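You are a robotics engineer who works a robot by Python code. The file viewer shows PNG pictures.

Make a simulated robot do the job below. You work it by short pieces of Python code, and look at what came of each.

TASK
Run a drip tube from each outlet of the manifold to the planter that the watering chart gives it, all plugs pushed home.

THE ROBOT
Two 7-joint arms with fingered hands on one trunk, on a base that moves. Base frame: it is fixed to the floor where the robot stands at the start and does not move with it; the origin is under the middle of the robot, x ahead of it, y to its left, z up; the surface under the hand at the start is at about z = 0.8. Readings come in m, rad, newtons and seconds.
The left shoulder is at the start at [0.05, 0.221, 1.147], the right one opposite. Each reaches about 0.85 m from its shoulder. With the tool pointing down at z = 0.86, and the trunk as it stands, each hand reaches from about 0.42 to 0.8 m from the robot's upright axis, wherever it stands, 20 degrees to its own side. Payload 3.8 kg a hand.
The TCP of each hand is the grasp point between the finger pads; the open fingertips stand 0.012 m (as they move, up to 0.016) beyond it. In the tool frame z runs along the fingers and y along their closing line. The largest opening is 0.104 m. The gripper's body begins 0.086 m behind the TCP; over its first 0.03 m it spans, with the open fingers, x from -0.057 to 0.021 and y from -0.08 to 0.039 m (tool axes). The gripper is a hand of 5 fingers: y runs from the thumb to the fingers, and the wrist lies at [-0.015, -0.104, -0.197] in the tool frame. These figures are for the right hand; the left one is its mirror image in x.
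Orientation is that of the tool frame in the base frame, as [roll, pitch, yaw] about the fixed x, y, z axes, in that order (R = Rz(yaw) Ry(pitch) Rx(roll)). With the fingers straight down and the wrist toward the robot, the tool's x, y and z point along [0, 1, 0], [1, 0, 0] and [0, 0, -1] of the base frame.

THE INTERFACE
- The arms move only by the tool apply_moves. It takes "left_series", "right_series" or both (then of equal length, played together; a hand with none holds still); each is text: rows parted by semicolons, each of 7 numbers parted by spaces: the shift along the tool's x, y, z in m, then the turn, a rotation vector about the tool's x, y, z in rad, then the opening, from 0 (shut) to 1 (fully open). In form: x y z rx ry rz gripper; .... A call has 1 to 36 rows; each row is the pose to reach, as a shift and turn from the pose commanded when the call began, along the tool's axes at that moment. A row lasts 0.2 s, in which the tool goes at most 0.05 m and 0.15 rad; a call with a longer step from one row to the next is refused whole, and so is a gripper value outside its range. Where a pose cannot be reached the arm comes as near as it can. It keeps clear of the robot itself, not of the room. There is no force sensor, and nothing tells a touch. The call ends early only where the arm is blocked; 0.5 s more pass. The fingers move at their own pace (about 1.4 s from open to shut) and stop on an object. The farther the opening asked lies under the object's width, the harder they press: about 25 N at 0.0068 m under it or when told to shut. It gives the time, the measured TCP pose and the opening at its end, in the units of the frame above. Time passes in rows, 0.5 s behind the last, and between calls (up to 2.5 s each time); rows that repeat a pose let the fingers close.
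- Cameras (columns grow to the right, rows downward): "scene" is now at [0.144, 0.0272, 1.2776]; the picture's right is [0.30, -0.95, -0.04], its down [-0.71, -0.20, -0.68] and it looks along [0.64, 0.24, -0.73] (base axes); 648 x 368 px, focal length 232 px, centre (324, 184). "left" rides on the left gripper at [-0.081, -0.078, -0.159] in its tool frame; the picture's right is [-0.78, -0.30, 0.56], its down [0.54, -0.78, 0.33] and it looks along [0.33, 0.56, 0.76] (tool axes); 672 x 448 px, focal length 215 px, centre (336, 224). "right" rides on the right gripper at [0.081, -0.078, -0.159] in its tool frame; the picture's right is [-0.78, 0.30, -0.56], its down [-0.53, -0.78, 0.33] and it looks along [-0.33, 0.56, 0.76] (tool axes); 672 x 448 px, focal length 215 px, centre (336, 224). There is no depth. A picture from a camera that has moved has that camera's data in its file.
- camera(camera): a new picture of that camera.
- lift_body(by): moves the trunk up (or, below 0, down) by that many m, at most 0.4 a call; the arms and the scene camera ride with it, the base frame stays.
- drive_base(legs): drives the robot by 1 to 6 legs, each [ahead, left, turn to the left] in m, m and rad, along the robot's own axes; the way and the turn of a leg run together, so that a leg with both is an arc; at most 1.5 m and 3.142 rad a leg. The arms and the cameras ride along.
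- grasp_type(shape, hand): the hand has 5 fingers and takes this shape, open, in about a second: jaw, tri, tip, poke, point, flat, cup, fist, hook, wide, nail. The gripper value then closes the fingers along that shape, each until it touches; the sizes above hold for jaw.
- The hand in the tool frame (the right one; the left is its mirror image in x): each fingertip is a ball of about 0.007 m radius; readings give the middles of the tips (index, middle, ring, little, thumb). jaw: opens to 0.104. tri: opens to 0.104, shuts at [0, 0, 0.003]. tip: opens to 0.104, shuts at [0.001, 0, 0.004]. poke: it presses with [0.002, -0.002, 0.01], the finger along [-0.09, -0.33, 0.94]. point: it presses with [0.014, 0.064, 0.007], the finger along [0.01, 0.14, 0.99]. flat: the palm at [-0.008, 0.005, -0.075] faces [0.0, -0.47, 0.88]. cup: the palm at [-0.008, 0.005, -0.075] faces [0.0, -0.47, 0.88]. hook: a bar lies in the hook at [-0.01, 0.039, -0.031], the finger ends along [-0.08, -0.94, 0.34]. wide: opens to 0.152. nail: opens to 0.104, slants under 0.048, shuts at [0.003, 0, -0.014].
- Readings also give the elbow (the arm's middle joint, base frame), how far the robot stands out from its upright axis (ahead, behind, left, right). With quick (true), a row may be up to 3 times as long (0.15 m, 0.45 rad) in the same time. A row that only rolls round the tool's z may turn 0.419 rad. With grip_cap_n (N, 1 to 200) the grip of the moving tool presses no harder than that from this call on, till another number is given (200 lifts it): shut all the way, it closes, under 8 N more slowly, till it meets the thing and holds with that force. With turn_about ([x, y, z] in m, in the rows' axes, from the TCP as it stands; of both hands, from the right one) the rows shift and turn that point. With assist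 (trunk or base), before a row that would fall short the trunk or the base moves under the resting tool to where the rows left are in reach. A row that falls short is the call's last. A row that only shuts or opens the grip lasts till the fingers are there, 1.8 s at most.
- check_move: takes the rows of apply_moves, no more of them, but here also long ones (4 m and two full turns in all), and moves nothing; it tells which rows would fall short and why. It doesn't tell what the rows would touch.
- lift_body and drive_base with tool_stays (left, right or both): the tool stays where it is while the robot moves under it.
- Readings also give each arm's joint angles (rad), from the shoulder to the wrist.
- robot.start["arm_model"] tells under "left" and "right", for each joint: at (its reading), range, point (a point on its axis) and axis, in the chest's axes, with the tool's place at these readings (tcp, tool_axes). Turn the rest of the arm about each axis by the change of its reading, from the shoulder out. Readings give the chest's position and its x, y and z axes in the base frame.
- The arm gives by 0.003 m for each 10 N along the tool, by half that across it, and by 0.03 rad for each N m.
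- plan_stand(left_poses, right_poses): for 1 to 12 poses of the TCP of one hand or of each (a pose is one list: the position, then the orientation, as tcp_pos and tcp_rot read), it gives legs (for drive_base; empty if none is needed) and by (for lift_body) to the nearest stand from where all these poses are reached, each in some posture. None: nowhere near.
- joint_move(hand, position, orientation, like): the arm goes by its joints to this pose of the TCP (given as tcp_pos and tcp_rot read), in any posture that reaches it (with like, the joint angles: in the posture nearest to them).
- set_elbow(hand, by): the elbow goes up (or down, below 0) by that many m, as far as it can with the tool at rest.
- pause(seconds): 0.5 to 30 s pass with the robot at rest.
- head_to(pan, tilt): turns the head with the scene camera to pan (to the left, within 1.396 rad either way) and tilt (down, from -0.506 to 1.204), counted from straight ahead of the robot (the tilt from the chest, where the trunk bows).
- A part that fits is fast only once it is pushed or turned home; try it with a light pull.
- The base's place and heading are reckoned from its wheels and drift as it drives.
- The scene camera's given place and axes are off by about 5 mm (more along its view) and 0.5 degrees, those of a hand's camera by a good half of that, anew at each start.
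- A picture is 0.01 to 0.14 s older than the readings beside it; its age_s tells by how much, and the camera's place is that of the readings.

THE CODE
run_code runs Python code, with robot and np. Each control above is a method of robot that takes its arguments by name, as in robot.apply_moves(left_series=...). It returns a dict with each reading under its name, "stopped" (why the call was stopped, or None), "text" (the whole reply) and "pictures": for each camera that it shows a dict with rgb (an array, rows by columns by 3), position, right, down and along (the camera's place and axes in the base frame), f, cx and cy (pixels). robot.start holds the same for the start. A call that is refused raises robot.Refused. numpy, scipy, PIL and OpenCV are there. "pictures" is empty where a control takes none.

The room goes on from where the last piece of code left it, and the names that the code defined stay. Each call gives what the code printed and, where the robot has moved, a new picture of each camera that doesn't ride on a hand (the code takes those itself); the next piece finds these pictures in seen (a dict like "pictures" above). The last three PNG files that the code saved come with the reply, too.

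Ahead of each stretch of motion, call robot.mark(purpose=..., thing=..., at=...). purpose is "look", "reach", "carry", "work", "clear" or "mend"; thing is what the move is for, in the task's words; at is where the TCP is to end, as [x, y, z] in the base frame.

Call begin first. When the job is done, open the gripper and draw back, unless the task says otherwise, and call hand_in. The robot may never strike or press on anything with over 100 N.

Request:
begin()

```text
The code runs in /workdir/runs/start0.
t: 0.0
left_tcp_pos: [0.3985, 0.4448, 1.1309]
left_tcp_rot: [3.141, 0.0, 1.572]
left_finger_gap: 0.1037
left_shape: jaw
left_fingertips: [[-0.0063, 0.0575, 0.0022], [0.0109, 0.0589, 0.0043], [0.0282, 0.0597, -0.0006], [0.0439, 0.0568, -0.0187], [-0.0003, -0.0592, 0.0021]]
left_joint angles: [0.248, 1.274, 0.695, 2.002, 1.393, -1.796, 0.237]
left_elbow: [0.0799, 0.5049, 1.0806]
right_tcp_pos: [0.4708, 0.0023, 1.1328]
right_tcp_rot: [3.14, -0.001, 1.57]
right_finger_gap: 0.1037
right_shape: jaw
right_fingertips: [[0.0059, 0.0577, 0.003], [-0.0116, 0.0588, 0.0043], [-0.0286, 0.0594, 0.0], [-0.0426, 0.0575, -0.019], [0.0005, -0.0591, 0.0025]]
right_joint angles: [1.756, 0.363, -1.07, 1.854, -2.07, 1.937, -1.89]
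right_elbow: [0.3312, -0.3015, 1.1747]
trunk travel left (down, up): [-0.225, 0.231]
robot x, y, heading: [0.0021, 0.0016, -0.003]
stands out: [0.547, 0.316, 0.572, 0.368]
chest position: [0.0109, 0.0012, 1.1526]
chest axes: [[0.99, 0.0, -0.1411], [0.0, 1.0, -0.0001], [0.1411, 0.0001, 0.99]]
head pan, tilt: [0.312, 0.688]
at 0 s; pictures: scene
```

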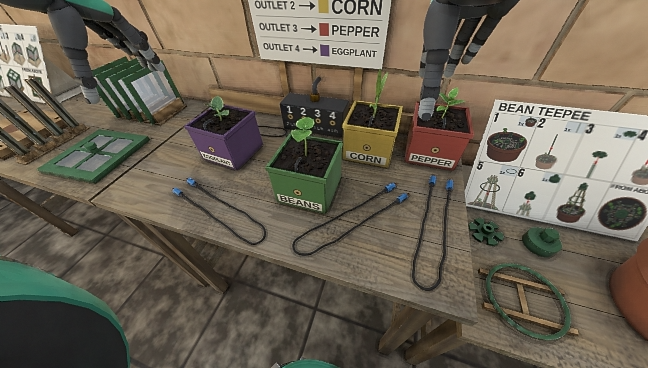

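```python
import numpy as np, cv2
from PIL import Image
print(robot.start.keys())
print(robot.start['arm_model'])
P={}
for c in ['scene','left','right']:
    r=robot.camera(camera=c)
    p=r['pictures'][c]; P[c]=p
    print(c,{k:v for k,v in p.items() if k!='rgb'})
    im=Image.fromarray(p['rgb']); im=im.resize((im.width*2,im.height*2),Image.LANCZOS); im.save(f'{c}0.png')
```

```text
dict_keys(['stopped', 'text', 't', 'left_tcp_pos', 'left_tcp_rot', 'left_finger_gap', 'left_shape', 'left_fingertips', 'left_joint angles', 'left_elbow', 'right_tcp_pos', 'right_tcp_rot', 'right_finger_gap', 'right_shape', 'right_fingertips', 'right_joint angles', 'right_elbow', 'trunk travel left (down, up)', 'robot x, y, heading', 'stands out', 'chest position', 'chest axes', 'head pan, tilt', 'pictures', 'arm_model'])
{'left': {'at': [0.24871, 1.27426, 0.69429, 2.00137, 1.3926, -1.79647, 0.23719], 'range': [[-1.15192, 2.96706], [-0.40143, 2.56563], [-2.56563, 2.56563], [0.03491, 2.51327], [-2.86234, 2.86234], [-2.00713, 2.00713], [-3.00197, 3.00197]], 'point': [[0.0397, 0.1519, 0.0002], [0.0397, 0.221, 0.0003], [0.046, 0.3048, -0.0245], [0.0783, 0.5058, -0.0593], [0.1411, 0.5097, 0.0298], [0.2548, 0.4586, 0.2147], [0.2938, 0.4586, 0.1759]], 'axis': [[0.0, -1.0, -0.0001], [0.9692, 0.0, 0.2463], [-0.0719, -0.9564, 0.283], [0.8011, -0.2245, -0.5548], [-0.5099, 0.2294, -0.8291], [-0.1664, -0.9719, -0.1665], [-0.7084, 0.0004, 0.7058]], 'slides': [False, False, False, False, False, False, False], 'tcp': [0.386, 0.4435, 0.0342], 'tool_axes': [[0.0006, 1.0, 0.0001], [0.99, -0.0006, 0.141], [0.141, 0.0, -0.99]]}, 'right': {'at': [1.7551, 0.36285, -1.06936, 1.85354, -2.07048, 1.93766, -1.88984], 'range': [[-1.15192, 2.96706], [-0.40143, 2.56563], [-2.56563, 2.56563], [0.03491, 2.51327], [-2.86234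, 2.86234], [-2.00713, 2.00713], [-3.00197, 3.00197]], 'point': [[0.0397, -0.1522, 0.0002], [0.0397, -0.2212, 0.0002], [0.1202, -0.2523, 0.0152], [0.3145, -0.3006, 0.066], [0.3375, -0.2109, 0.1236], [0.3269, -0.0133, 0.2263], [0.3659, -0.0133, 0.1875]], 'axis': [[0.0, -1.0, -0.0001], [0.1835, 0.0001, -0.983], [0.919, -0.355, 0.1715], [-0.3286, -0.4495, 0.8307], [-0.0473, 0.8862, 0.4608], [-0.6705, 0.3138, -0.6723], [0.7082, 0.0003, -0.706]], 'slides': [False, False, False, False, False, False, False], 'tcp': [0.458, 0.0018, 0.0457], 'tool_axes': [[-0.0001, 1.0, 0.0002], [0.9901, 0.0001, 0.1407], [0.1407, 0.0003, -0.9901]]}}
scene {'position': array([0.144 , 0.0272, 1.2776]), 'right': array([ 0.3043, -0.9516, -0.0432]), 'down': array([-0.7073, -0.1953, -0.6794]), 'along': array([ 0.638 ,  0.2373, -0.7325]), 'f': 232.0, 'cx': 324.0, 'cy': 184.0, 'age_s': 0.046}
left {'position': array([0.3194, 0.3627, 1.2899]), 'right': array([-0.2979, -0.7753, -0.5569]), 'down': array([-0.7761,  0.5364, -0.3317]), 'along': array([ 0.5559,  0.3334, -0.7615]), 'f': 214.8, 'cx': 336.0, 'cy': 224.0, 'age_s': 0.041}
right {'position': array([0.3935, 0.0822, 1.2918]), 'right': array([ 0.2958, -0.7765,  0.5565]), 'down': array([-0.7779, -0.5339, -0.3315]), 'along': array([ 0.5544, -0.3348, -0.7619]), 'f': 214.8, 'cx': 336.0, 'cy': 224.0, 'age_s': 0.033}
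at 0 s; pictures: scene0.png, left0.png, right0.png
```

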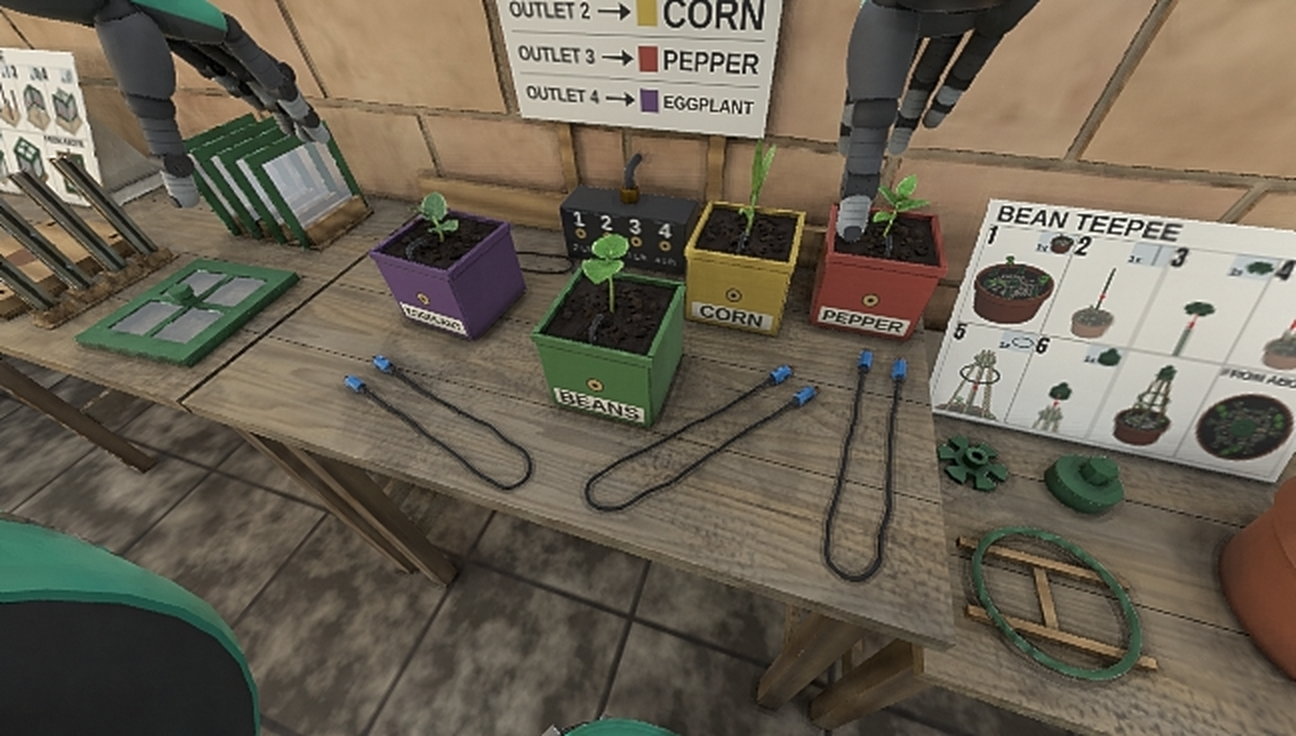

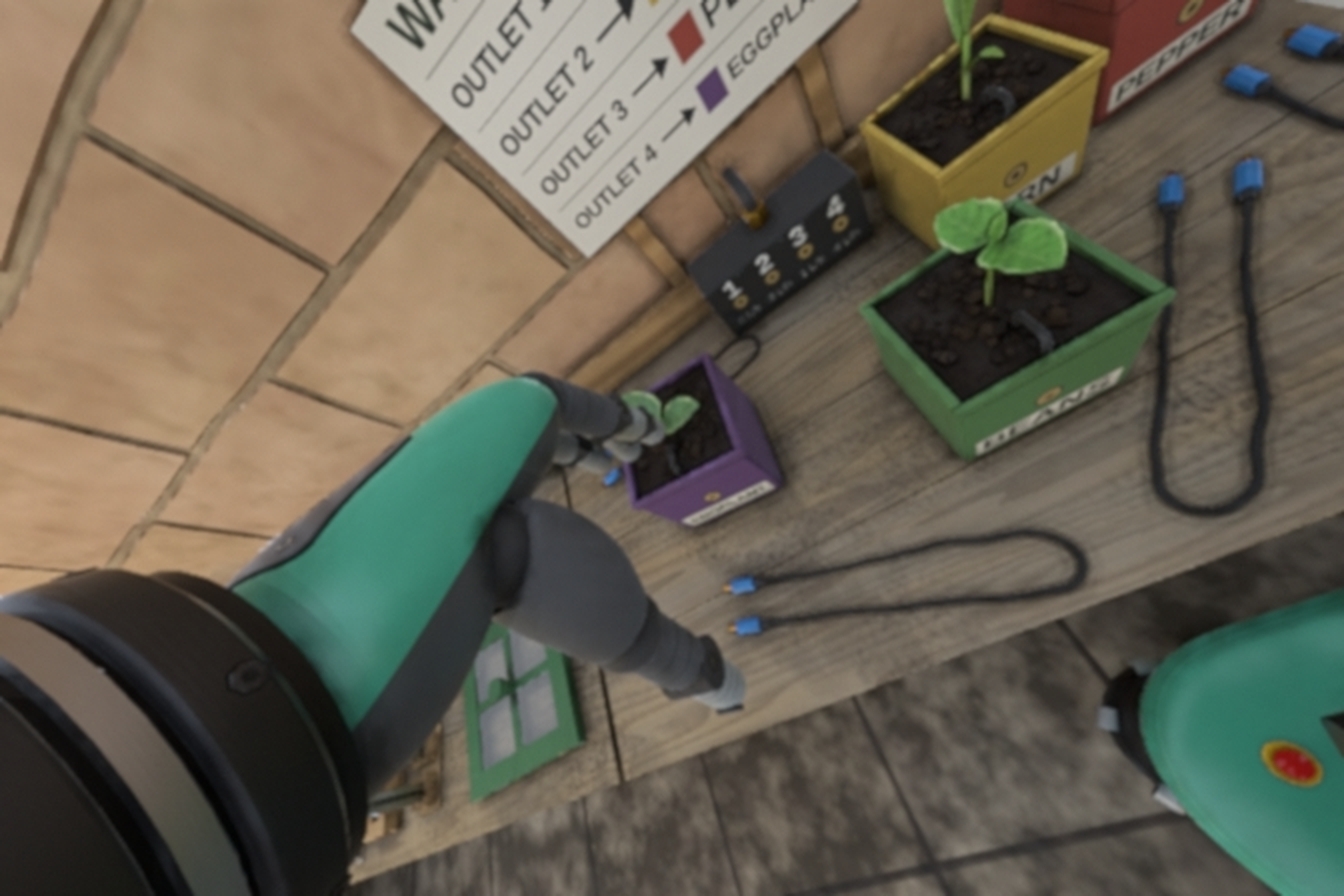

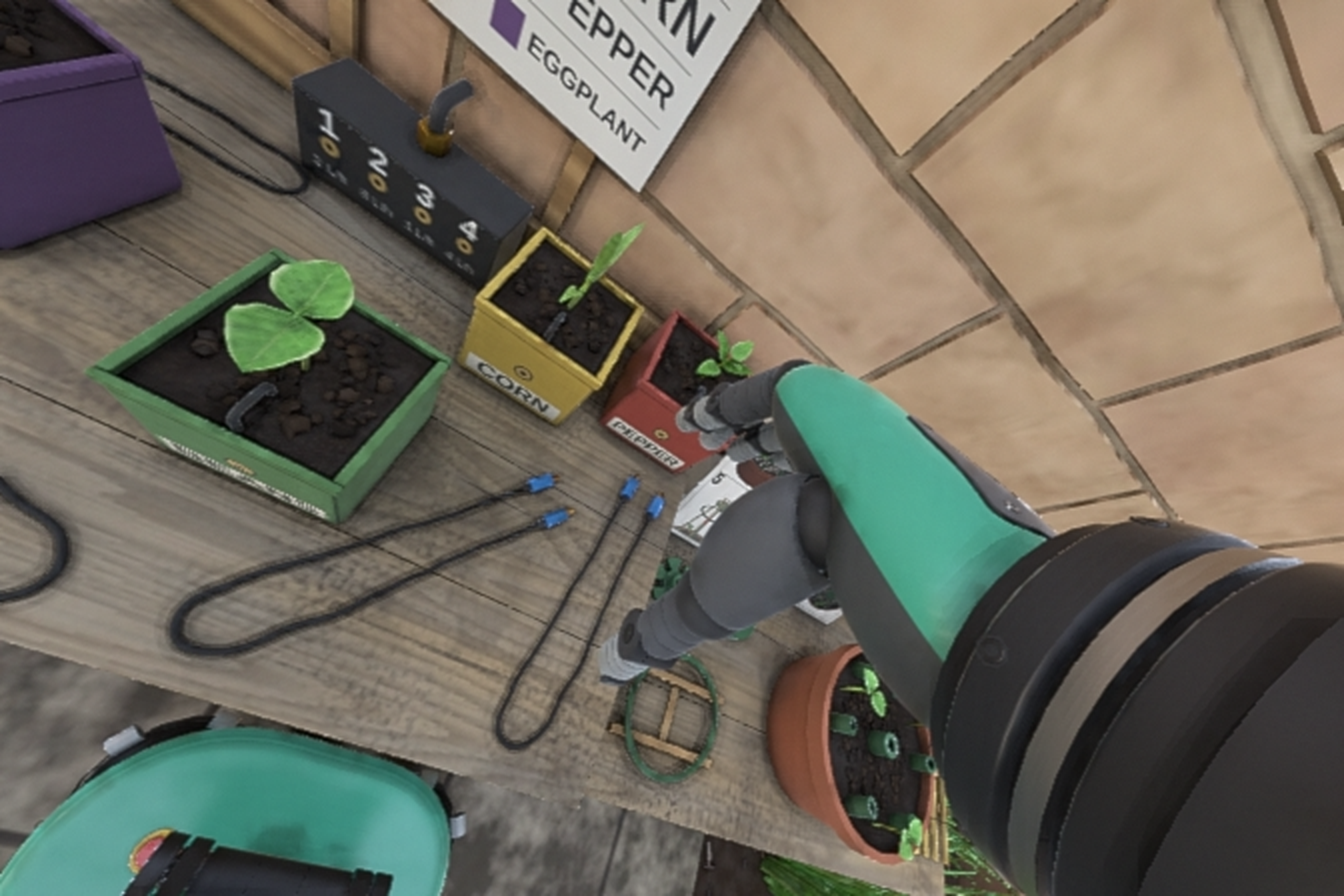

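```python
def crop(p,x0,y0,x1,y1,s,name,grid=10):
    im=p['rgb'][y0:y1,x0:x1]
    im=cv2.resize(im,None,fx=s,fy=s,interpolation=cv2.INTER_CUBIC).copy()
    for x in range((x0//grid+1)*grid,x1,grid):
        X=int((x-x0+0.5)*s); cv2.line(im,(X,0),(X,6),(255,255,0),1)
        if x%(2*grid)==0: cv2.putText(im,str(x),(X-12,18),0,0.4,(255,255,0),1)
    for y in range((y0//grid+1)*grid,y1,grid):
        Y=int((y-y0+0.5)*s); cv2.line(im,(0,Y),(6,Y),(255,255,0),1)
        if y%(2*grid)==0: cv2.putText(im,str(y),(8,Y+4),0,0.4,(255,255,0),1)
    Image.fromarray(im).save(name)
crop(P['scene'],160,60,490,310,4,'a.png')
crop(P['left'],280,0,672,330,3,'b.png')
crop(P['right'],0,0,380,390,3,'c.png')
```

```text
at 0 s; pictures: a.png, b.png, c.png
```

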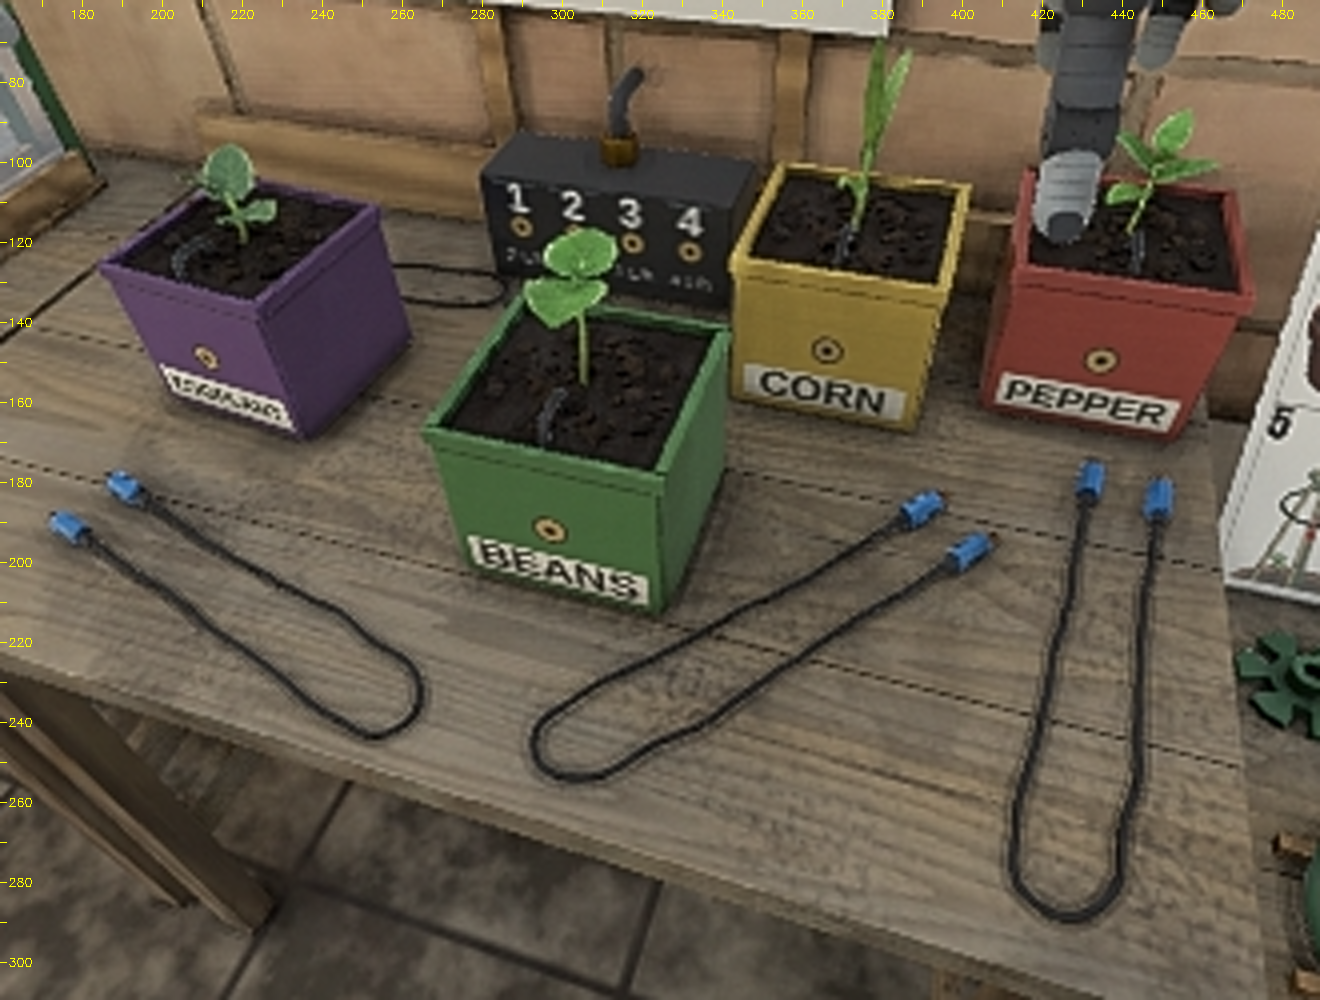

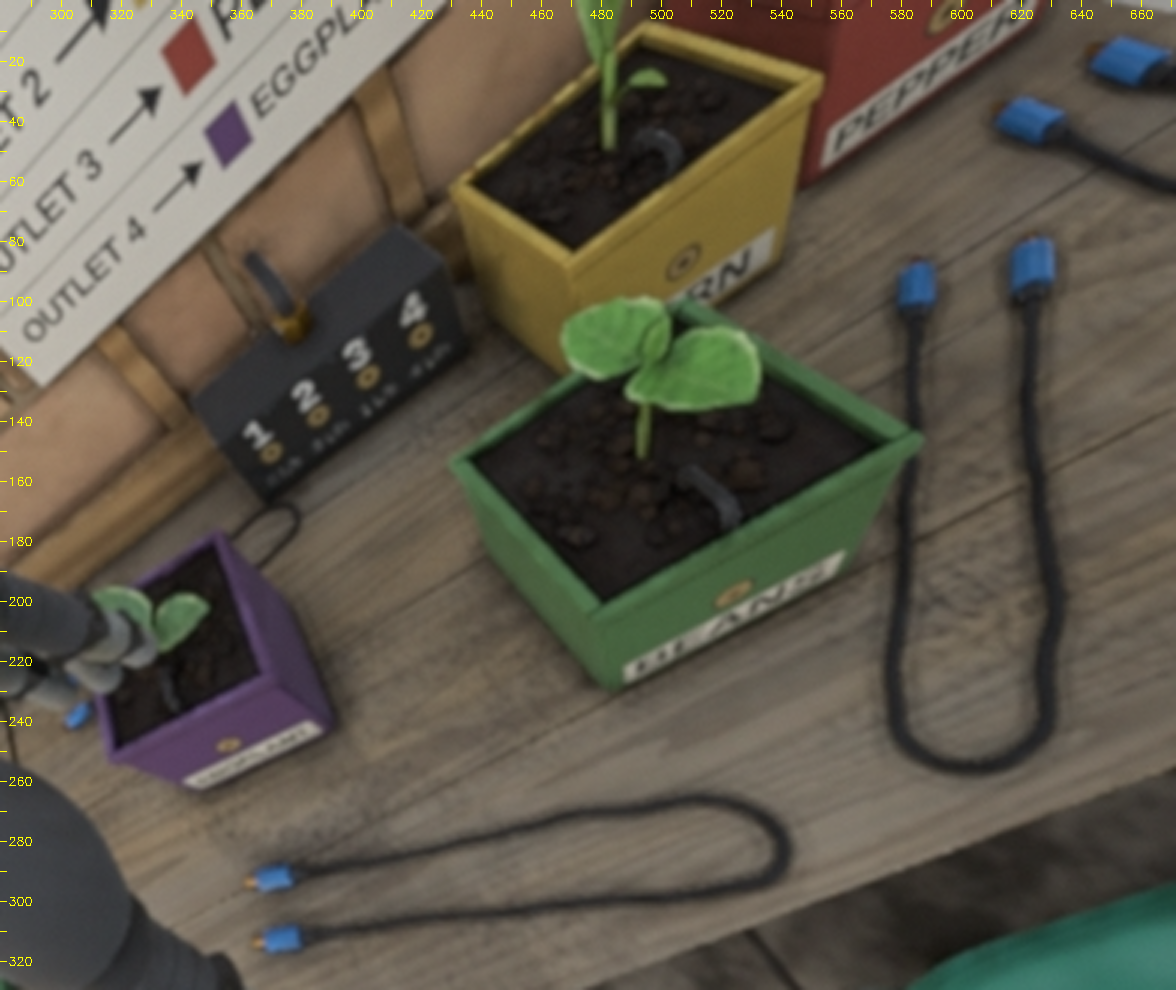

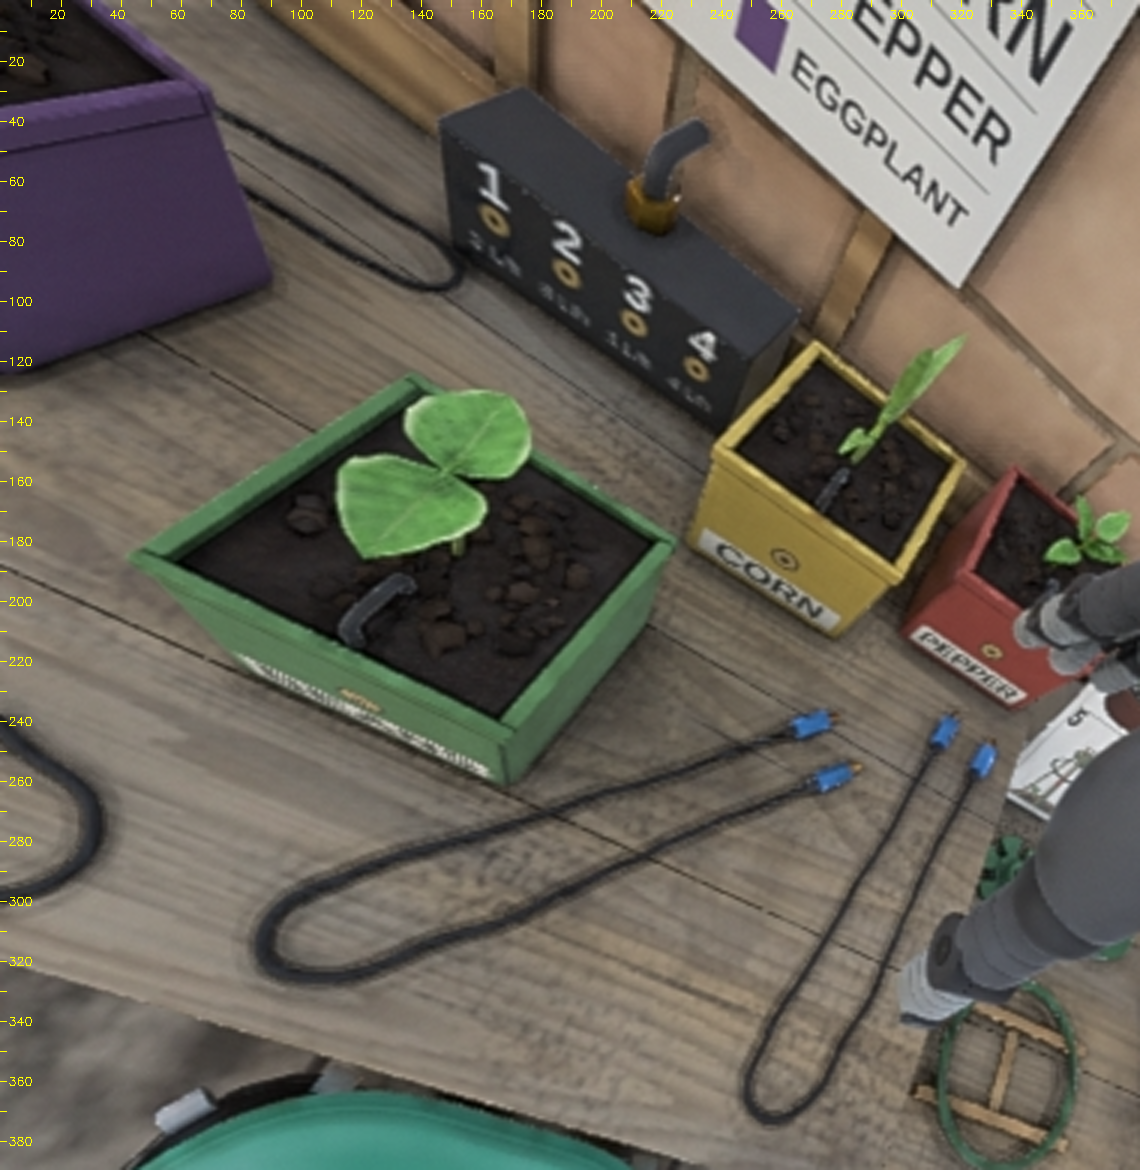

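```python
def ray(p,u,v):
    d=p['along']+p['right']*(u-p['cx'])/p['f']+p['down']*(v-p['cy'])/p['f']
    return np.array(p['position']),d/np.linalg.norm(d)
def proj(p,X):
    d=np.array(X)-p['position']; z=d@p['along']
    return np.array([p['cx']+p['f']*(d@p['right'])/z,p['cy']+p['f']*(d@p['down'])/z])
def tri(obs):
    A=np.zeros((3,3));b=np.zeros(3)
    for p,u,v in obs:
        o,d=ray(p,u,v);M=np.eye(3)-np.outer(d,d);A+=M;b+=M@o
    X=np.linalg.solve(A,b)
    return X,[np.round(proj(p,X)-[u,v],1) for p,u,v in obs]
def onz(p,u,v,z):
    o,d=ray(p,u,v);return o+d*(z-o[2])/d[2]
S=lambda X,Y:(P['scene'],160+X/4,60+Y/4)
L=lambda X,Y:(P['left'],280+X/3,Y/3)
R_=lambda X,Y:(P['right'],X/3,Y/3)
pts={
'o1':[S(521,227),L(271,453),R_(494,220)],
'o2':[L(318,415),R_(567,273)],
'o3':[S(632,243),L(368,376),R_(634,323)],
'o4':[S(689,251),L(420,335),R_(696,369)],
'corn':[S(827,351),L(683,262),R_(784,560)],
'pepper':[S(1101,360),L(943,17),R_(992,652)],
'beans':[S(549,530),L(733,595),R_(360,700)],
'egg':[S(207,357),L(229,745)],
'B1':[S(922,509),L(916,284),R_(811,724)],
'B2':[S(969,551),L(1033,266),R_(834,777)],
'C1':[S(1090,481),L(1030,121),R_(944,734)],
'C2':[S(1159,498),L(1128,62),R_(984,761)],
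'A1':[S(124,487),L(274,878)],
'A2':[S(69,527),L(281,939)],
'beanFL':[S(424,431),L(599,613),R_(130,557)],
'beanFR':[S(662,475),L(922,438),R_(505,734)],
'beanBR':[S(730,330),L(682,300),R_(676,541)],
'beanBL':[L(450,462),R_(413,374)],
'beanbotFR':[S(660,614),R_(509,786)],
'beanbotFL':[S(466,573),L(612,689)],
'cornFL':[S(730,260),L(571,262),R_(713,452)],
'cornFR':[S(948,291),L(823,77),R_(900,577)],
'cornBL':[S(779,165),L(451,187),R_(815,341)],
'cornBR':[S(971,185),L(645,26),R_(965,464)],
'cornbotFR':[S(914,431),R_(838,635)],
'eggFR':[S(260,305),L(270,678)],
'eggFL':[S(99,265),L(110,757)],
'eggBR':[S(379,207),L(219,533),R_(205,85)],
'eggbotFR':[S(304,438),L(333,724)],
'eggbotBR':[S(412,340),R_(272,282)],
'pepFL':[S(1011,266),R_(965,572)],
'pepBL':[S(1025,170),R_(1017,467)],
'manTFL':[S(481,173),L(218,440),R_(440,121)],
'manTBL':[S(520,133),L(190,402),R_(520,88)],
'manTBR':[S(756,162),L(402,226),R_(800,312)],
'manbotFL':[L(264,500),R_(453,243)],
'beanstem':[S(584,384),L(642,458),R_(459,553)],
}
W={}
for k,o in pts.items():
    X,res=tri(o);W[k]=X;print(k,np.round(X,4),[tuple(r) for r in np.array(res).tolist()])
```

```text
o1 [0.7838 0.3779 0.8509] [(-1.0, 0.6), (-0.4, -1.3), (1.0, 1.3)]
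o2 [0.781  0.3278 0.8528] [(-0.6, -0.6), (-0.4, 1.0)]
o3 [0.7828 0.2757 0.8518] [(-1.1, 0.3), (-0.4, -1.1), (1.0, 1.3)]
o4 [0.7825 0.2257 0.852 ] [(-1.1, 0.3), (-0.4, -1.0), (1.0, 1.2)]
corn [0.6733 0.0915 0.8599] [(-1.2, -0.1), (-1.2, -0.7), (1.1, 1.9)]
pepper [ 0.7157 -0.0923  0.8554] [(-1.3, 0.1), (-2.0, -0.8), (0.8, 1.8)]
beans [0.462  0.2168 0.8607] [(-0.8, 0.4), (-2.2, -2.3), (-0.6, 2.6)]
egg [0.544  0.5215 0.8637] [(-1.3, 1.0), (-0.1, -2.0)]
B1 [0.5946 0.0061 0.8035] [(-1.1, -0.5), (-2.2, 0.0), (1.0, 2.1)]
B2 [ 0.5653 -0.0283  0.8028] [(-0.8, -0.1), (-3.0, -0.8), (0.3, 2.2)]
C1 [ 0.6502 -0.1004  0.8024] [(-1.3, 0.0), (-2.2, -0.4), (1.0, 1.7)]
C2 [ 0.6478 -0.146   0.801 ] [(-0.9, -0.0), (-2.9, -0.5), (0.5, 1.8)]
A1 [0.4515 0.5481 0.8137] [(-1.4, 0.8), (0.1, -1.8)]
A2 [0.4103 0.5618 0.8122] [(-1.6, 0.8), (0.1, -2.0)]
beanFL [0.4642 0.2853 0.9244] [(-0.8, -0.1), (-1.5, -1.4), (0.8, 2.8)]
beanFR [0.4636 0.145  0.9255] [(-1.3, 0.6), (-3.6, -3.2), (-0.1, 3.5)]
beanBR [0.6036 0.1446 0.919 ] [(-1.2, 0.0), (-1.4, -1.3), (1.0, 2.3)]
beanBL [0.6021 0.2886 0.9209] [(-1.1, -1.0), (-0.7, 1.8)]
beanbotFR [0.4682 0.1504 0.7942] [(-0.1, 0.0), (0.1, 0.1)]
beanbotFL [0.4607 0.2828 0.7986] [(-0.2, 0.2), (-0.1, -0.4)]
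cornFL [0.6715 0.1621 0.9244] [(-1.0, 0.0), (-0.2, -0.3), (1.2, 1.0)]
cornFR [0.6737 0.0198 0.9221] [(-1.6, 0.1), (-2.1, -1.2), (1.1, 2.6)]
cornBL [0.8154 0.1617 0.9201] [(-1.3, -0.2), (-0.6, -0.4), (1.3, 2.0)]
cornBR [0.8153 0.0178 0.9189] [(-1.7, 0.5), (-0.9, -1.2), (1.3, 1.6)]
cornbotFR [0.695  0.0212 0.7789] [(-1.3, 0.1), (1.4, 0.5)]
eggFR [0.5439 0.4539 0.9194] [(-1.8, 1.7), (-0.2, -3.2)]
eggFL [0.5555 0.5912 0.9241] [(-1.0, 0.7), (-0.0, -1.5)]
eggBR [0.6811 0.4409 0.9182] [(-1.5, 0.9), (-0.7, -2.3), (1.6, 2.5)]
eggbotFR [0.5379 0.4543 0.8067] [(-0.6, 0.5), (-0.1, -0.9)]
eggbotBR [0.6739 0.4368 0.8032] [(-0.6, -0.3), (1.5, 1.1)]
pepFL [ 0.7259 -0.0205  0.9135] [(-0.6, 0.2), (0.6, 0.2)]
pepBL [ 0.8726 -0.0237  0.9072] [(-0.6, 0.2), (0.6, 0.1)]
manTFL [0.7845 0.4073 0.8982] [(-1.2, 0.3), (0.2, -0.5), (1.9, 0.7)]
manTBL [0.8641 0.4113 0.8923] [(-2.1, 0.9), (0.1, -1.5), (2.8, 1.5)]
manTBR [0.8562 0.1895 0.8962] [(-1.3, 0.5), (-1.0, -1.9), (0.8, 2.3)]
manbotFL [0.7829 0.411  0.804 ] [(-0.3, -0.3), (-0.2, 0.5)]
beanstem [0.5334 0.2158 0.9161] [(-0.9, 0.3), (-1.5, -1.9), (0.2, 2.3)]
at 0 s; pictures: none, as the robot has not moved
```

```python
from scipy.spatial.transform import Rotation as Rot
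from scipy.optimize import least_squares
def tile(items,name,s=12,h=22,cols=4):
    out=[]
    for p,u,v in items:
        u=int(u);v=int(v)
        im=cv2.copyMakeBorder(p['rgb'],h,h,h,h,cv2.BORDER_CONSTANT)[v:v+2*h,u:u+2*h]
        out.append(cv2.resize(im,None,fx=s,fy=s,interpolation=cv2.INTER_CUBIC))
    while len(out)%cols: out.append(out[0]*0)
    Image.fromarray(np.vstack([np.hstack(out[i:i+cols]) for i in range(0,len(out),cols)])).save(name)
tile(pts['B1']+pts['B2']+pts['C1']+pts['C2'],'a.png',s=10,h=16,cols=3)
tile(pts['A1']+pts['A2']+[(P['left'],305,236),pts['beans'][0],pts['o1'][2],pts['corn'][0],pts['pepper'][0]],'b.png',s=10,h=16,cols=3)
r=robot.plan_stand(left_poses=[[0.76,0.378,0.855,3.141,0,3.141]]);print(r['text'])
r=robot.plan_stand(right_poses=[[0.76,0.276,0.855,3.141,0,0]]);print(r['text'])
r=robot.plan_stand(right_poses=[[0.65,-0.1,0.81,3.141,0,0],[0.69,-0.09,0.855,3.141,0,0]]);print(r['text'])
```

```text
legs: [[0.075, 0.075, 0.0], [0.0, 0.0, -0.262]]
by: -0.2
legs: [[0.15, 0.375, 0.0], [0.0, 0.0, 0.262]]
by: -0.1
legs: [[0.15, 0.15, 0.0]]
by: 0.0
at 0 s; pictures: scene, a.png, b.png
```

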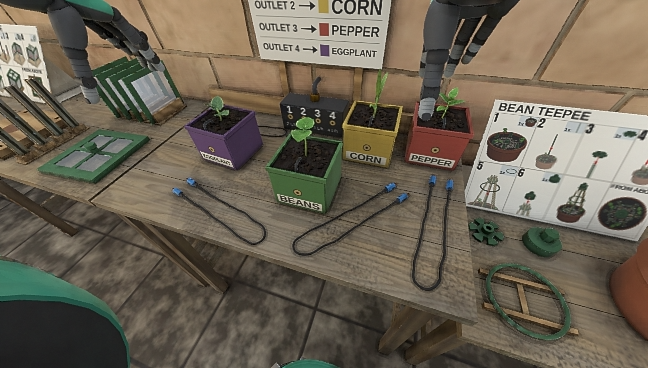

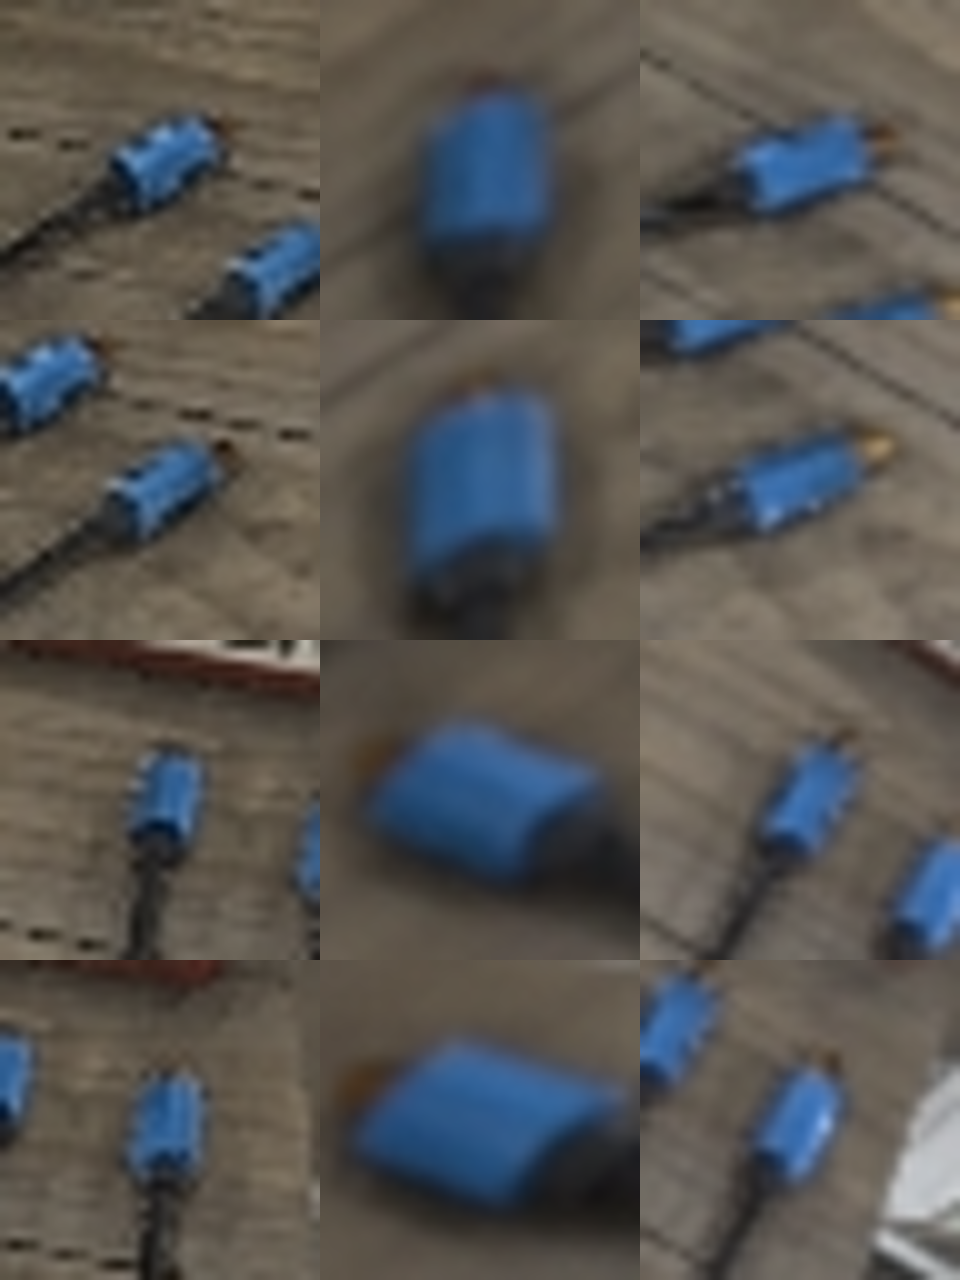

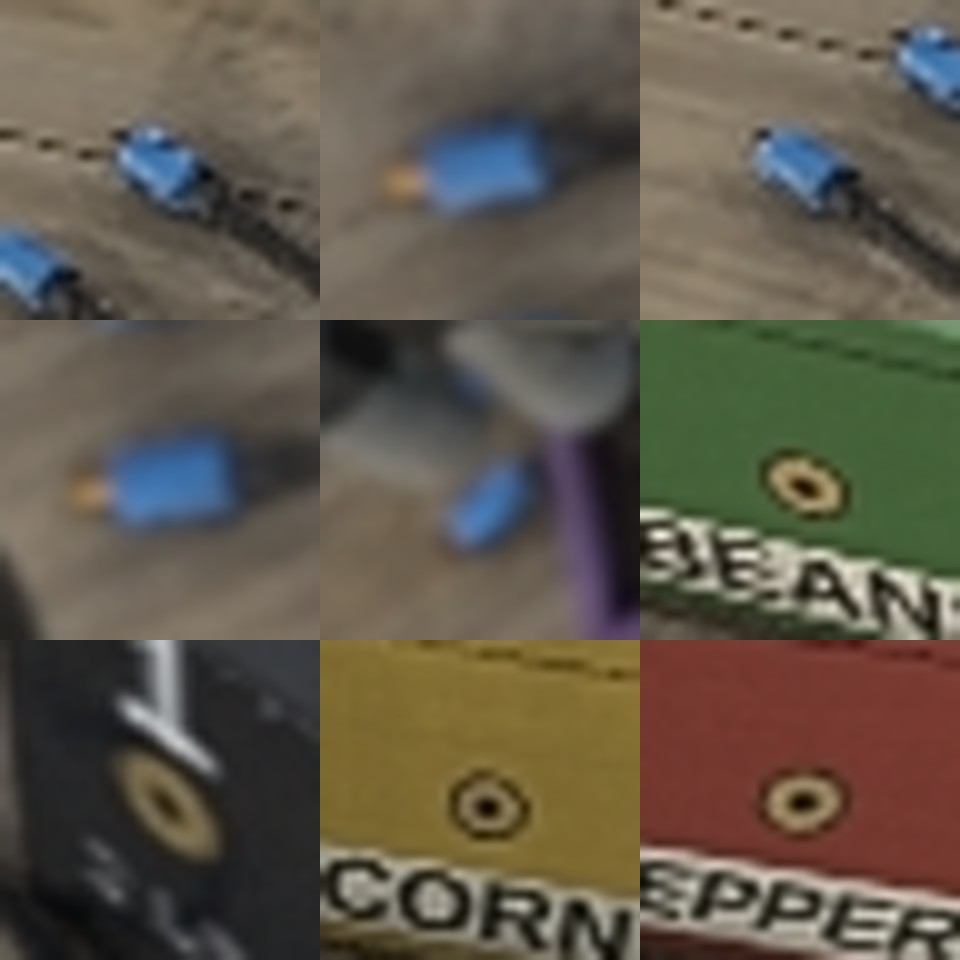

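```python
for c in P: P[c]['cam']=c
CAL={c:np.zeros(6) for c in ['scene','left','right']}
def corr(p,cal=None):
    c=(cal or CAL)[p['cam']]
    Rm=np.stack([p['right'],p['down'],p['along']],1); U,_,Vt=np.linalg.svd(Rm);Rm=U@Vt
    R2=Rm@Rot.from_rotvec(c[3:]).as_matrix()
    q=dict(p);q['position']=p['position']+Rm@c[:3];q['right'],q['down'],q['along']=R2[:,0],R2[:,1],R2[:,2]
    return q
use=[k for k in pts if k not in('cornbotFR','beanstem')]
groups=[['o1','o2','o3','o4'],['corn','pepper','beans','egg'],['B1','B2','C1','C2','A1','A2'],['beanFL','beanFR','beanBR','beanBL','cornFL','cornFR','cornBL','cornBR','eggFR','eggFL','eggBR','pepFL','pepBL']]
cams=['scene','left','right']
def unpack(x):
    return {c:x[6*i:6*i+6] for i,c in enumerate(cams)},{k:x[18+3*i:21+3*i] for i,k in enumerate(use)}
def res(x):
    cal,X=unpack(x);r=[]
    Q={c:corr(P[c],cal) for c in cams}
    for k in use:
        w=2.5 if len(k)<=3 or k in('corn','pepper','beans') else 1.0
        for p,u,v in pts[k]: r+=list((proj(Q[p['cam']],X[k])-[u,v])*w)
    for g in groups:
        z=np.array([X[k][2] for k in g]);r+=list((z-z.mean())/0.001)
    r+=list(cal['scene']/np.array([.004,.004,.006,.006,.006,.006]))
    for c in('left','right'): r+=list(cal[c]/np.array([.0025,.0025,.0035,.004,.004,.004]))
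    return np.array(r)
x0=np.concatenate([np.zeros(18)]+[W[k] for k in use])
sol=least_squares(res,x0,loss='soft_l1')
CAL,W1=unpack(sol.x)
print({c:np.round(CAL[c],4) for c in CAL})
for k in use: print(k,np.round(W1[k],4),[np.round(proj(corr(p),W1[k])-[u,v],1).tolist() for p,u,v in pts[k]])
```

```text
{'scene': array([-0.0015,  0.0005,  0.0035,  0.0017, -0.0044, -0.0096]), 'left': array([-0.0012, -0.0016,  0.0039,  0.0028,  0.0026, -0.0018]), 'right': array([ 0.0006,  0.004 , -0.0029,  0.0003, -0.0013,  0.0007])}
o1 [0.7771 0.3776 0.8558] [[0.0, -0.0], [0.0, -0.1], [-0.1, 0.0]]
o2 [0.7777 0.3271 0.856 ] [[0.0, 0.0], [0.0, -0.0]]
o3 [0.7773 0.2769 0.8561] [[0.0, -0.0], [0.1, 0.1], [0.0, -0.1]]
o4 [0.7773 0.2274 0.8561] [[0.1, 0.1], [0.1, 0.2], [0.1, -0.2]]
corn [0.6701 0.0939 0.8634] [[-0.0, -0.1], [0.0, 0.4], [0.4, 0.0]]
pepper [ 0.7098 -0.0862  0.8624] [[-0.2, 0.1], [0.0, -0.3], [-0.2, -0.1]]
beans [0.4605 0.2175 0.8629] [[0.0, 0.2], [-0.1, -0.4], [-0.1, 0.1]]
egg [0.5435 0.5222 0.8632] [[-0.0, 0.3], [-0.1, -0.1]]
B1 [0.5913 0.0094 0.8099] [[-0.0, -0.6], [0.0, 0.6], [0.5, 0.1]]
B2 [ 0.562  -0.0244  0.8096] [[0.2, -0.1], [-0.1, -0.1], [-0.3, 0.2]]
C1 [ 0.6458 -0.095   0.8097] [[-0.2, 0.1], [0.1, 0.0], [0.3, -0.2]]
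C2 [ 0.6425 -0.139   0.8096] [[0.1, 0.1], [-0.1, -0.2], [-0.4, 0.0]]
A1 [0.4529 0.5503 0.8099] [[0.1, 0.1], [-0.1, 0.0]]
A2 [0.4113 0.5632 0.8095] [[-0.1, -0.1], [0.1, -0.0]]
beanFL [0.4622 0.2871 0.925 ] [[-0.5, -0.3], [-0.1, 1.8], [0.6, 0.1]]
beanFR [0.4623 0.146  0.925 ] [[-0.2, 1.2], [-0.8, -0.4], [0.2, 1.1]]
beanBR [0.5996 0.1472 0.9241] [[-0.4, -0.7], [0.5, -0.5], [-0.4, -0.3]]
beanBL [0.5996 0.2882 0.9244] [[0.2, -0.4], [-0.2, -0.2]]
beanbotFR [0.4622 0.1492 0.804 ] [[0.8, 0.1], [-0.4, -0.2]]
beanbotFL [0.462  0.2839 0.8001] [[0.7, -0.8], [0.0, 0.8]]
cornFL [0.6699 0.1641 0.9248] [[0.4, 0.2], [0.4, 1.5], [0.5, -0.7]]
cornFR [0.6706 0.0227 0.9247] [[-0.1, 0.2], [-0.4, -0.1], [0.2, 0.6]]
cornBL [0.8092 0.1643 0.9246] [[-0.0, -0.6], [0.1, 0.3], [0.1, 0.2]]
cornBR [0.8081 0.0228 0.9244] [[-0.6, 0.3], [0.2, -0.5], [-0.0, -0.4]]
eggFR [0.5393 0.4532 0.9245] [[-1.6, 0.2], [0.2, -1.0]]
eggFL [0.5538 0.5906 0.9246] [[0.4, -0.3], [-0.0, 0.5]]
eggBR [0.6742 0.4388 0.9244] [[-0.6, -0.4], [-0.2, -1.2], [-0.2, 0.4]]
eggbotFR [0.5373 0.4544 0.8087] [[0.5, -0.5], [0.0, 0.6]]
eggbotBR [0.671  0.4405 0.802 ] [[-0.3, -0.1], [0.1, 0.1]]
pepFL [ 0.711  -0.0156  0.9246] [[0.9, 0.0], [-0.7, -0.3]]
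pepBL [ 0.8443 -0.0165  0.9246] [[0.7, -0.3], [-0.8, -0.0]]
manTFL [0.7769 0.4067 0.9026] [[-0.1, -0.3], [0.7, 0.8], [0.3, -0.4]]
manTBL [0.8536 0.4113 0.898 ] [[-1.4, 0.3], [0.2, -0.1], [0.4, -0.2]]
manTBR [0.8505 0.1921 0.9   ] [[-0.1, 0.3], [-0.7, -0.8], [-0.4, 0.7]]
manbotFL [0.7775 0.4087 0.8094] [[0.4, 0.3], [0.2, -0.3]]
at 0 s; pictures: none, as the robot has not moved
```

```python
def ortho(p,z,xr=(0.25,0.95),yr=(-0.3,0.8),res=0.001,name=None,grid=0.05):
    q=corr(p)
    xs=np.arange(xr[1],xr[0],-res);ys=np.arange(yr[1],yr[0],-res)
    Xg,Yg=np.meshgrid(xs,ys,indexing='ij')
    D=np.stack([Xg,Yg,np.full_like(Xg,z)],-1)-q['position']
    zz=D@q['along'];zz=np.where(zz>0.01,zz,1e-6)
    u=q['cx']+q['f']*(D@q['right'])/zz-0.5;v=q['cy']+q['f']*(D@q['down'])/zz-0.5
    im=cv2.remap(p['rgb'],u.astype('f4'),v.astype('f4'),cv2.INTER_CUBIC).copy()
    if grid:
        for x in np.arange(np.ceil(xr[0]/grid)*grid,xr[1],grid):
            r=int(round((xr[1]-x)/res));cv2.putText(im,f'{x:.2f}',(2,r+4),0,0.4,(255,255,0),1)
            for y in np.arange(np.ceil(yr[0]/grid)*grid,yr[1],grid):
                c=int(round((yr[1]-y)/res));cv2.circle(im,(c,r),1,(255,255,0),-1)
        for y in np.arange(np.ceil(yr[0]/grid)*grid,yr[1],grid):
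            c=int(round((yr[1]-y)/res));cv2.putText(im,f'{y:.2f}',(c-14,12),0,0.4,(255,255,0),1)
    if name: Image.fromarray(im).save(name)
    return im
ortho(P['scene'],0.804,name='a.png');ortho(P['left'],0.804,name='b.png');ortho(P['right'],0.804,name='c.png');
```

```text
at 0 s; pictures: a.png, b.png, c.png
```

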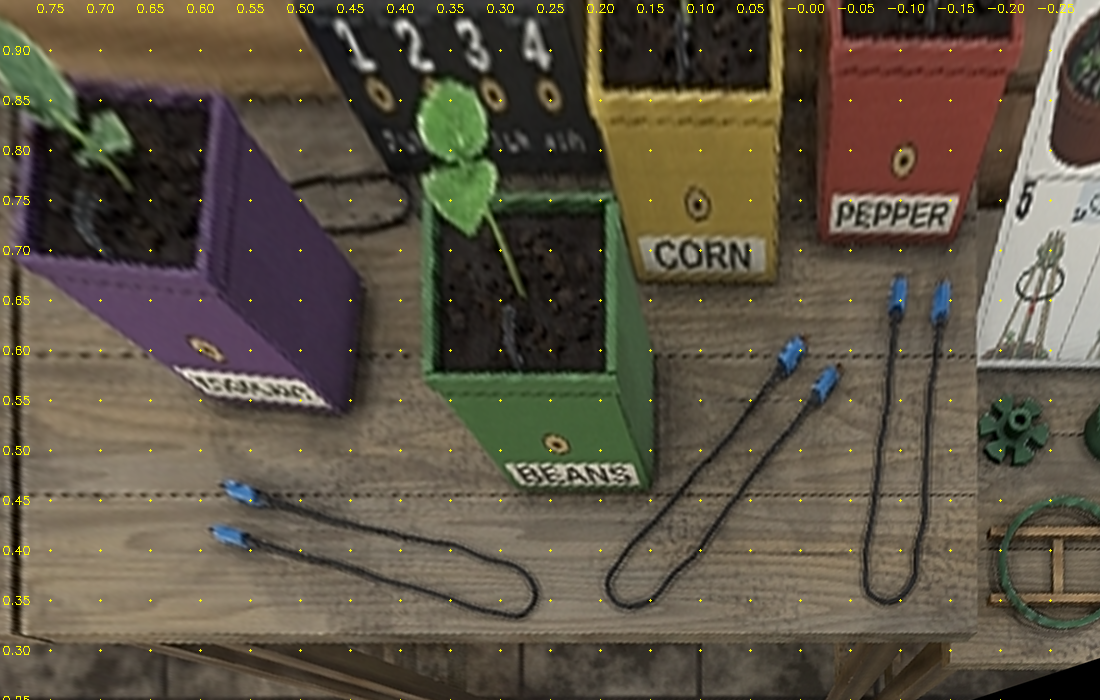

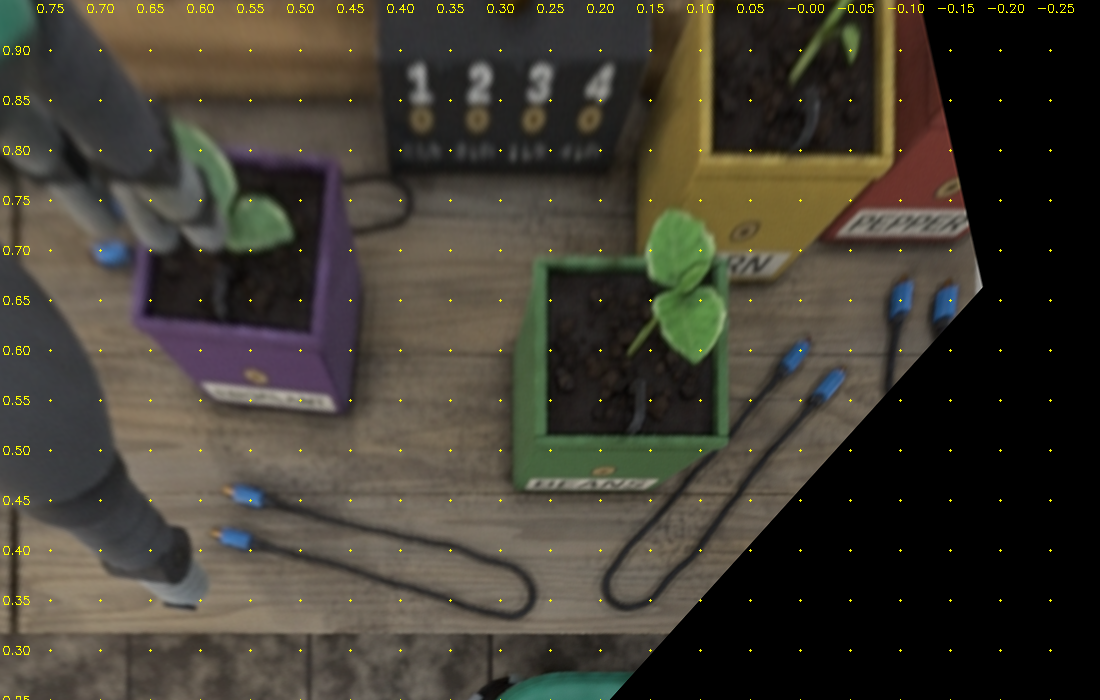

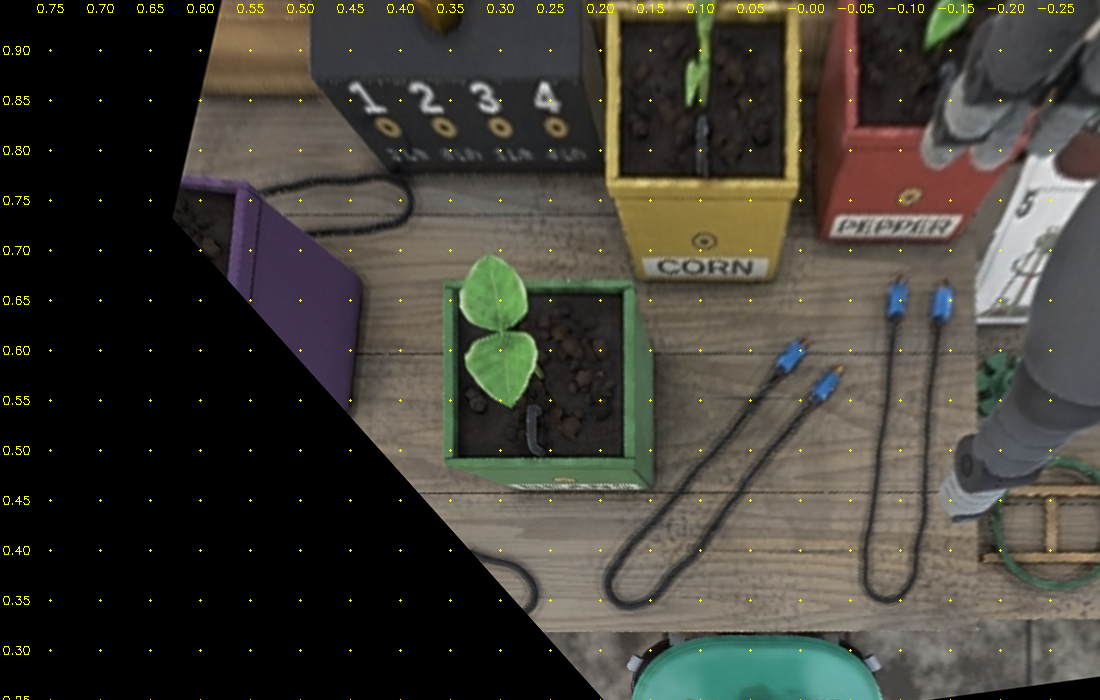

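```python
Q={c:corr(P[c]) for c in P}
def T3(**kw):
    X,r=tri([(Q[{'s':'scene','l':'left','r':'right'}[k]],*v) for k,v in kw.items()]);return np.round(X,3),np.round(r,1).tolist()
print('bean leaf near tip',T3(s=(160+558/4,60+326/4),l=(280+750/3,398/3),r=(368/3,556/3)))
print('bean leaf mid',T3(s=(160+577/4,60+278/4),l=(280+652/3,358/3),r=(446/3,470/3)))
print('bean leaf far tip',T3(s=(160+585/4,60+229/4),l=(280+575/3,315/3),r=(503/3,392/3)))
print('corn top',T3(s=(160+911/4,60+50/4),r=(966/3,337/3)))
print('chart BL',T3(s=(522/2,117/2),l=(587/2,257/2)))
print('chart BR',T3(s=(765/2,137/2),r=(640/2,191/2)))
print('inlet',T3(s=(160+620/4,60+148/4),l=(280+290/3,318/3),r=(653/3,205/3)))
print('egg leaf',T3(s=(160+255/4,60+210/4),l=(280+183/3,618/3)))
print('estop',T3(l=(1291/2,763/2),r=(155/2,855/2)))
print('grey L',T3(l=(1110/2,718/2),r=(125/2,740/2)))
for z in (0.2,0.3,0.4): print(z,np.round(onz(Q['right'],300/2,728/2,z),3),np.round(onz(Q['left'],1250/2,618/2,z),3),np.round(onz(Q['scene'],620/2,719/2,z),3))
print('legs on floor',[np.round(onz(Q['scene'],u/2,v/2,0),3) for u,v in[(455,583),(770,708),(825,724),(150,468)]])
crop(P['scene'],0,150,648,368,2,'a.png')
```

```text
bean leaf near tip (array([0.485, 0.207, 0.995]), [[-0.7, 0.2], [0.5, -0.4], [1.4, -0.0]])
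bean leaf mid (array([0.531, 0.214, 0.993]), [[-0.4, 0.0], [-0.2, -0.3], [0.6, 0.6]])
bean leaf far tip (array([0.572, 0.222, 0.999]), [[0.7, -0.7], [-0.5, 0.8], [-1.0, 0.6]])
corn top (array([0.8  , 0.078, 1.019]), [[0.0, -0.0], [-0.0, -0.0]])
chart BL (array([0.872, 0.504, 1.001]), [[-0.0, 0.0], [-0.0, -0.0]])
chart BR (array([0.87 , 0.101, 1.002]), [[-0.3, 0.1], [0.3, 0.1]])
inlet (array([0.831, 0.303, 0.911]), [[0.1, -0.5], [0.4, 0.9], [0.3, -0.3]])
egg leaf (array([0.6  , 0.483, 0.955]), [[-0.4, 0.4], [-0.1, -0.7]])
estop (array([0.071, 0.138, 0.26 ]), [[0.7, 0.5], [0.3, -0.6]])
grey L (array([0.156, 0.274, 0.176]), [[-0.5, -0.5], [-0.4, 0.7]])
0.2 [0.232 0.074 0.2  ] [0.223 0.03  0.2  ] [0.221 0.154 0.2  ]
0.3 [0.247 0.075 0.3  ] [0.233 0.061 0.3  ] [0.214 0.143 0.3  ]
0.4 [0.261 0.076 0.4  ] [0.242 0.091 0.4  ] [0.207 0.131 0.4  ]
legs on floor [array([0.37, 0.7 , 0.  ]), array([ 0.356, -0.132,  0.   ]), array([ 0.365, -0.248,  0.   ]), array([0.374, 1.886, 0.   ])]
at 0 s; pictures: a.png
```

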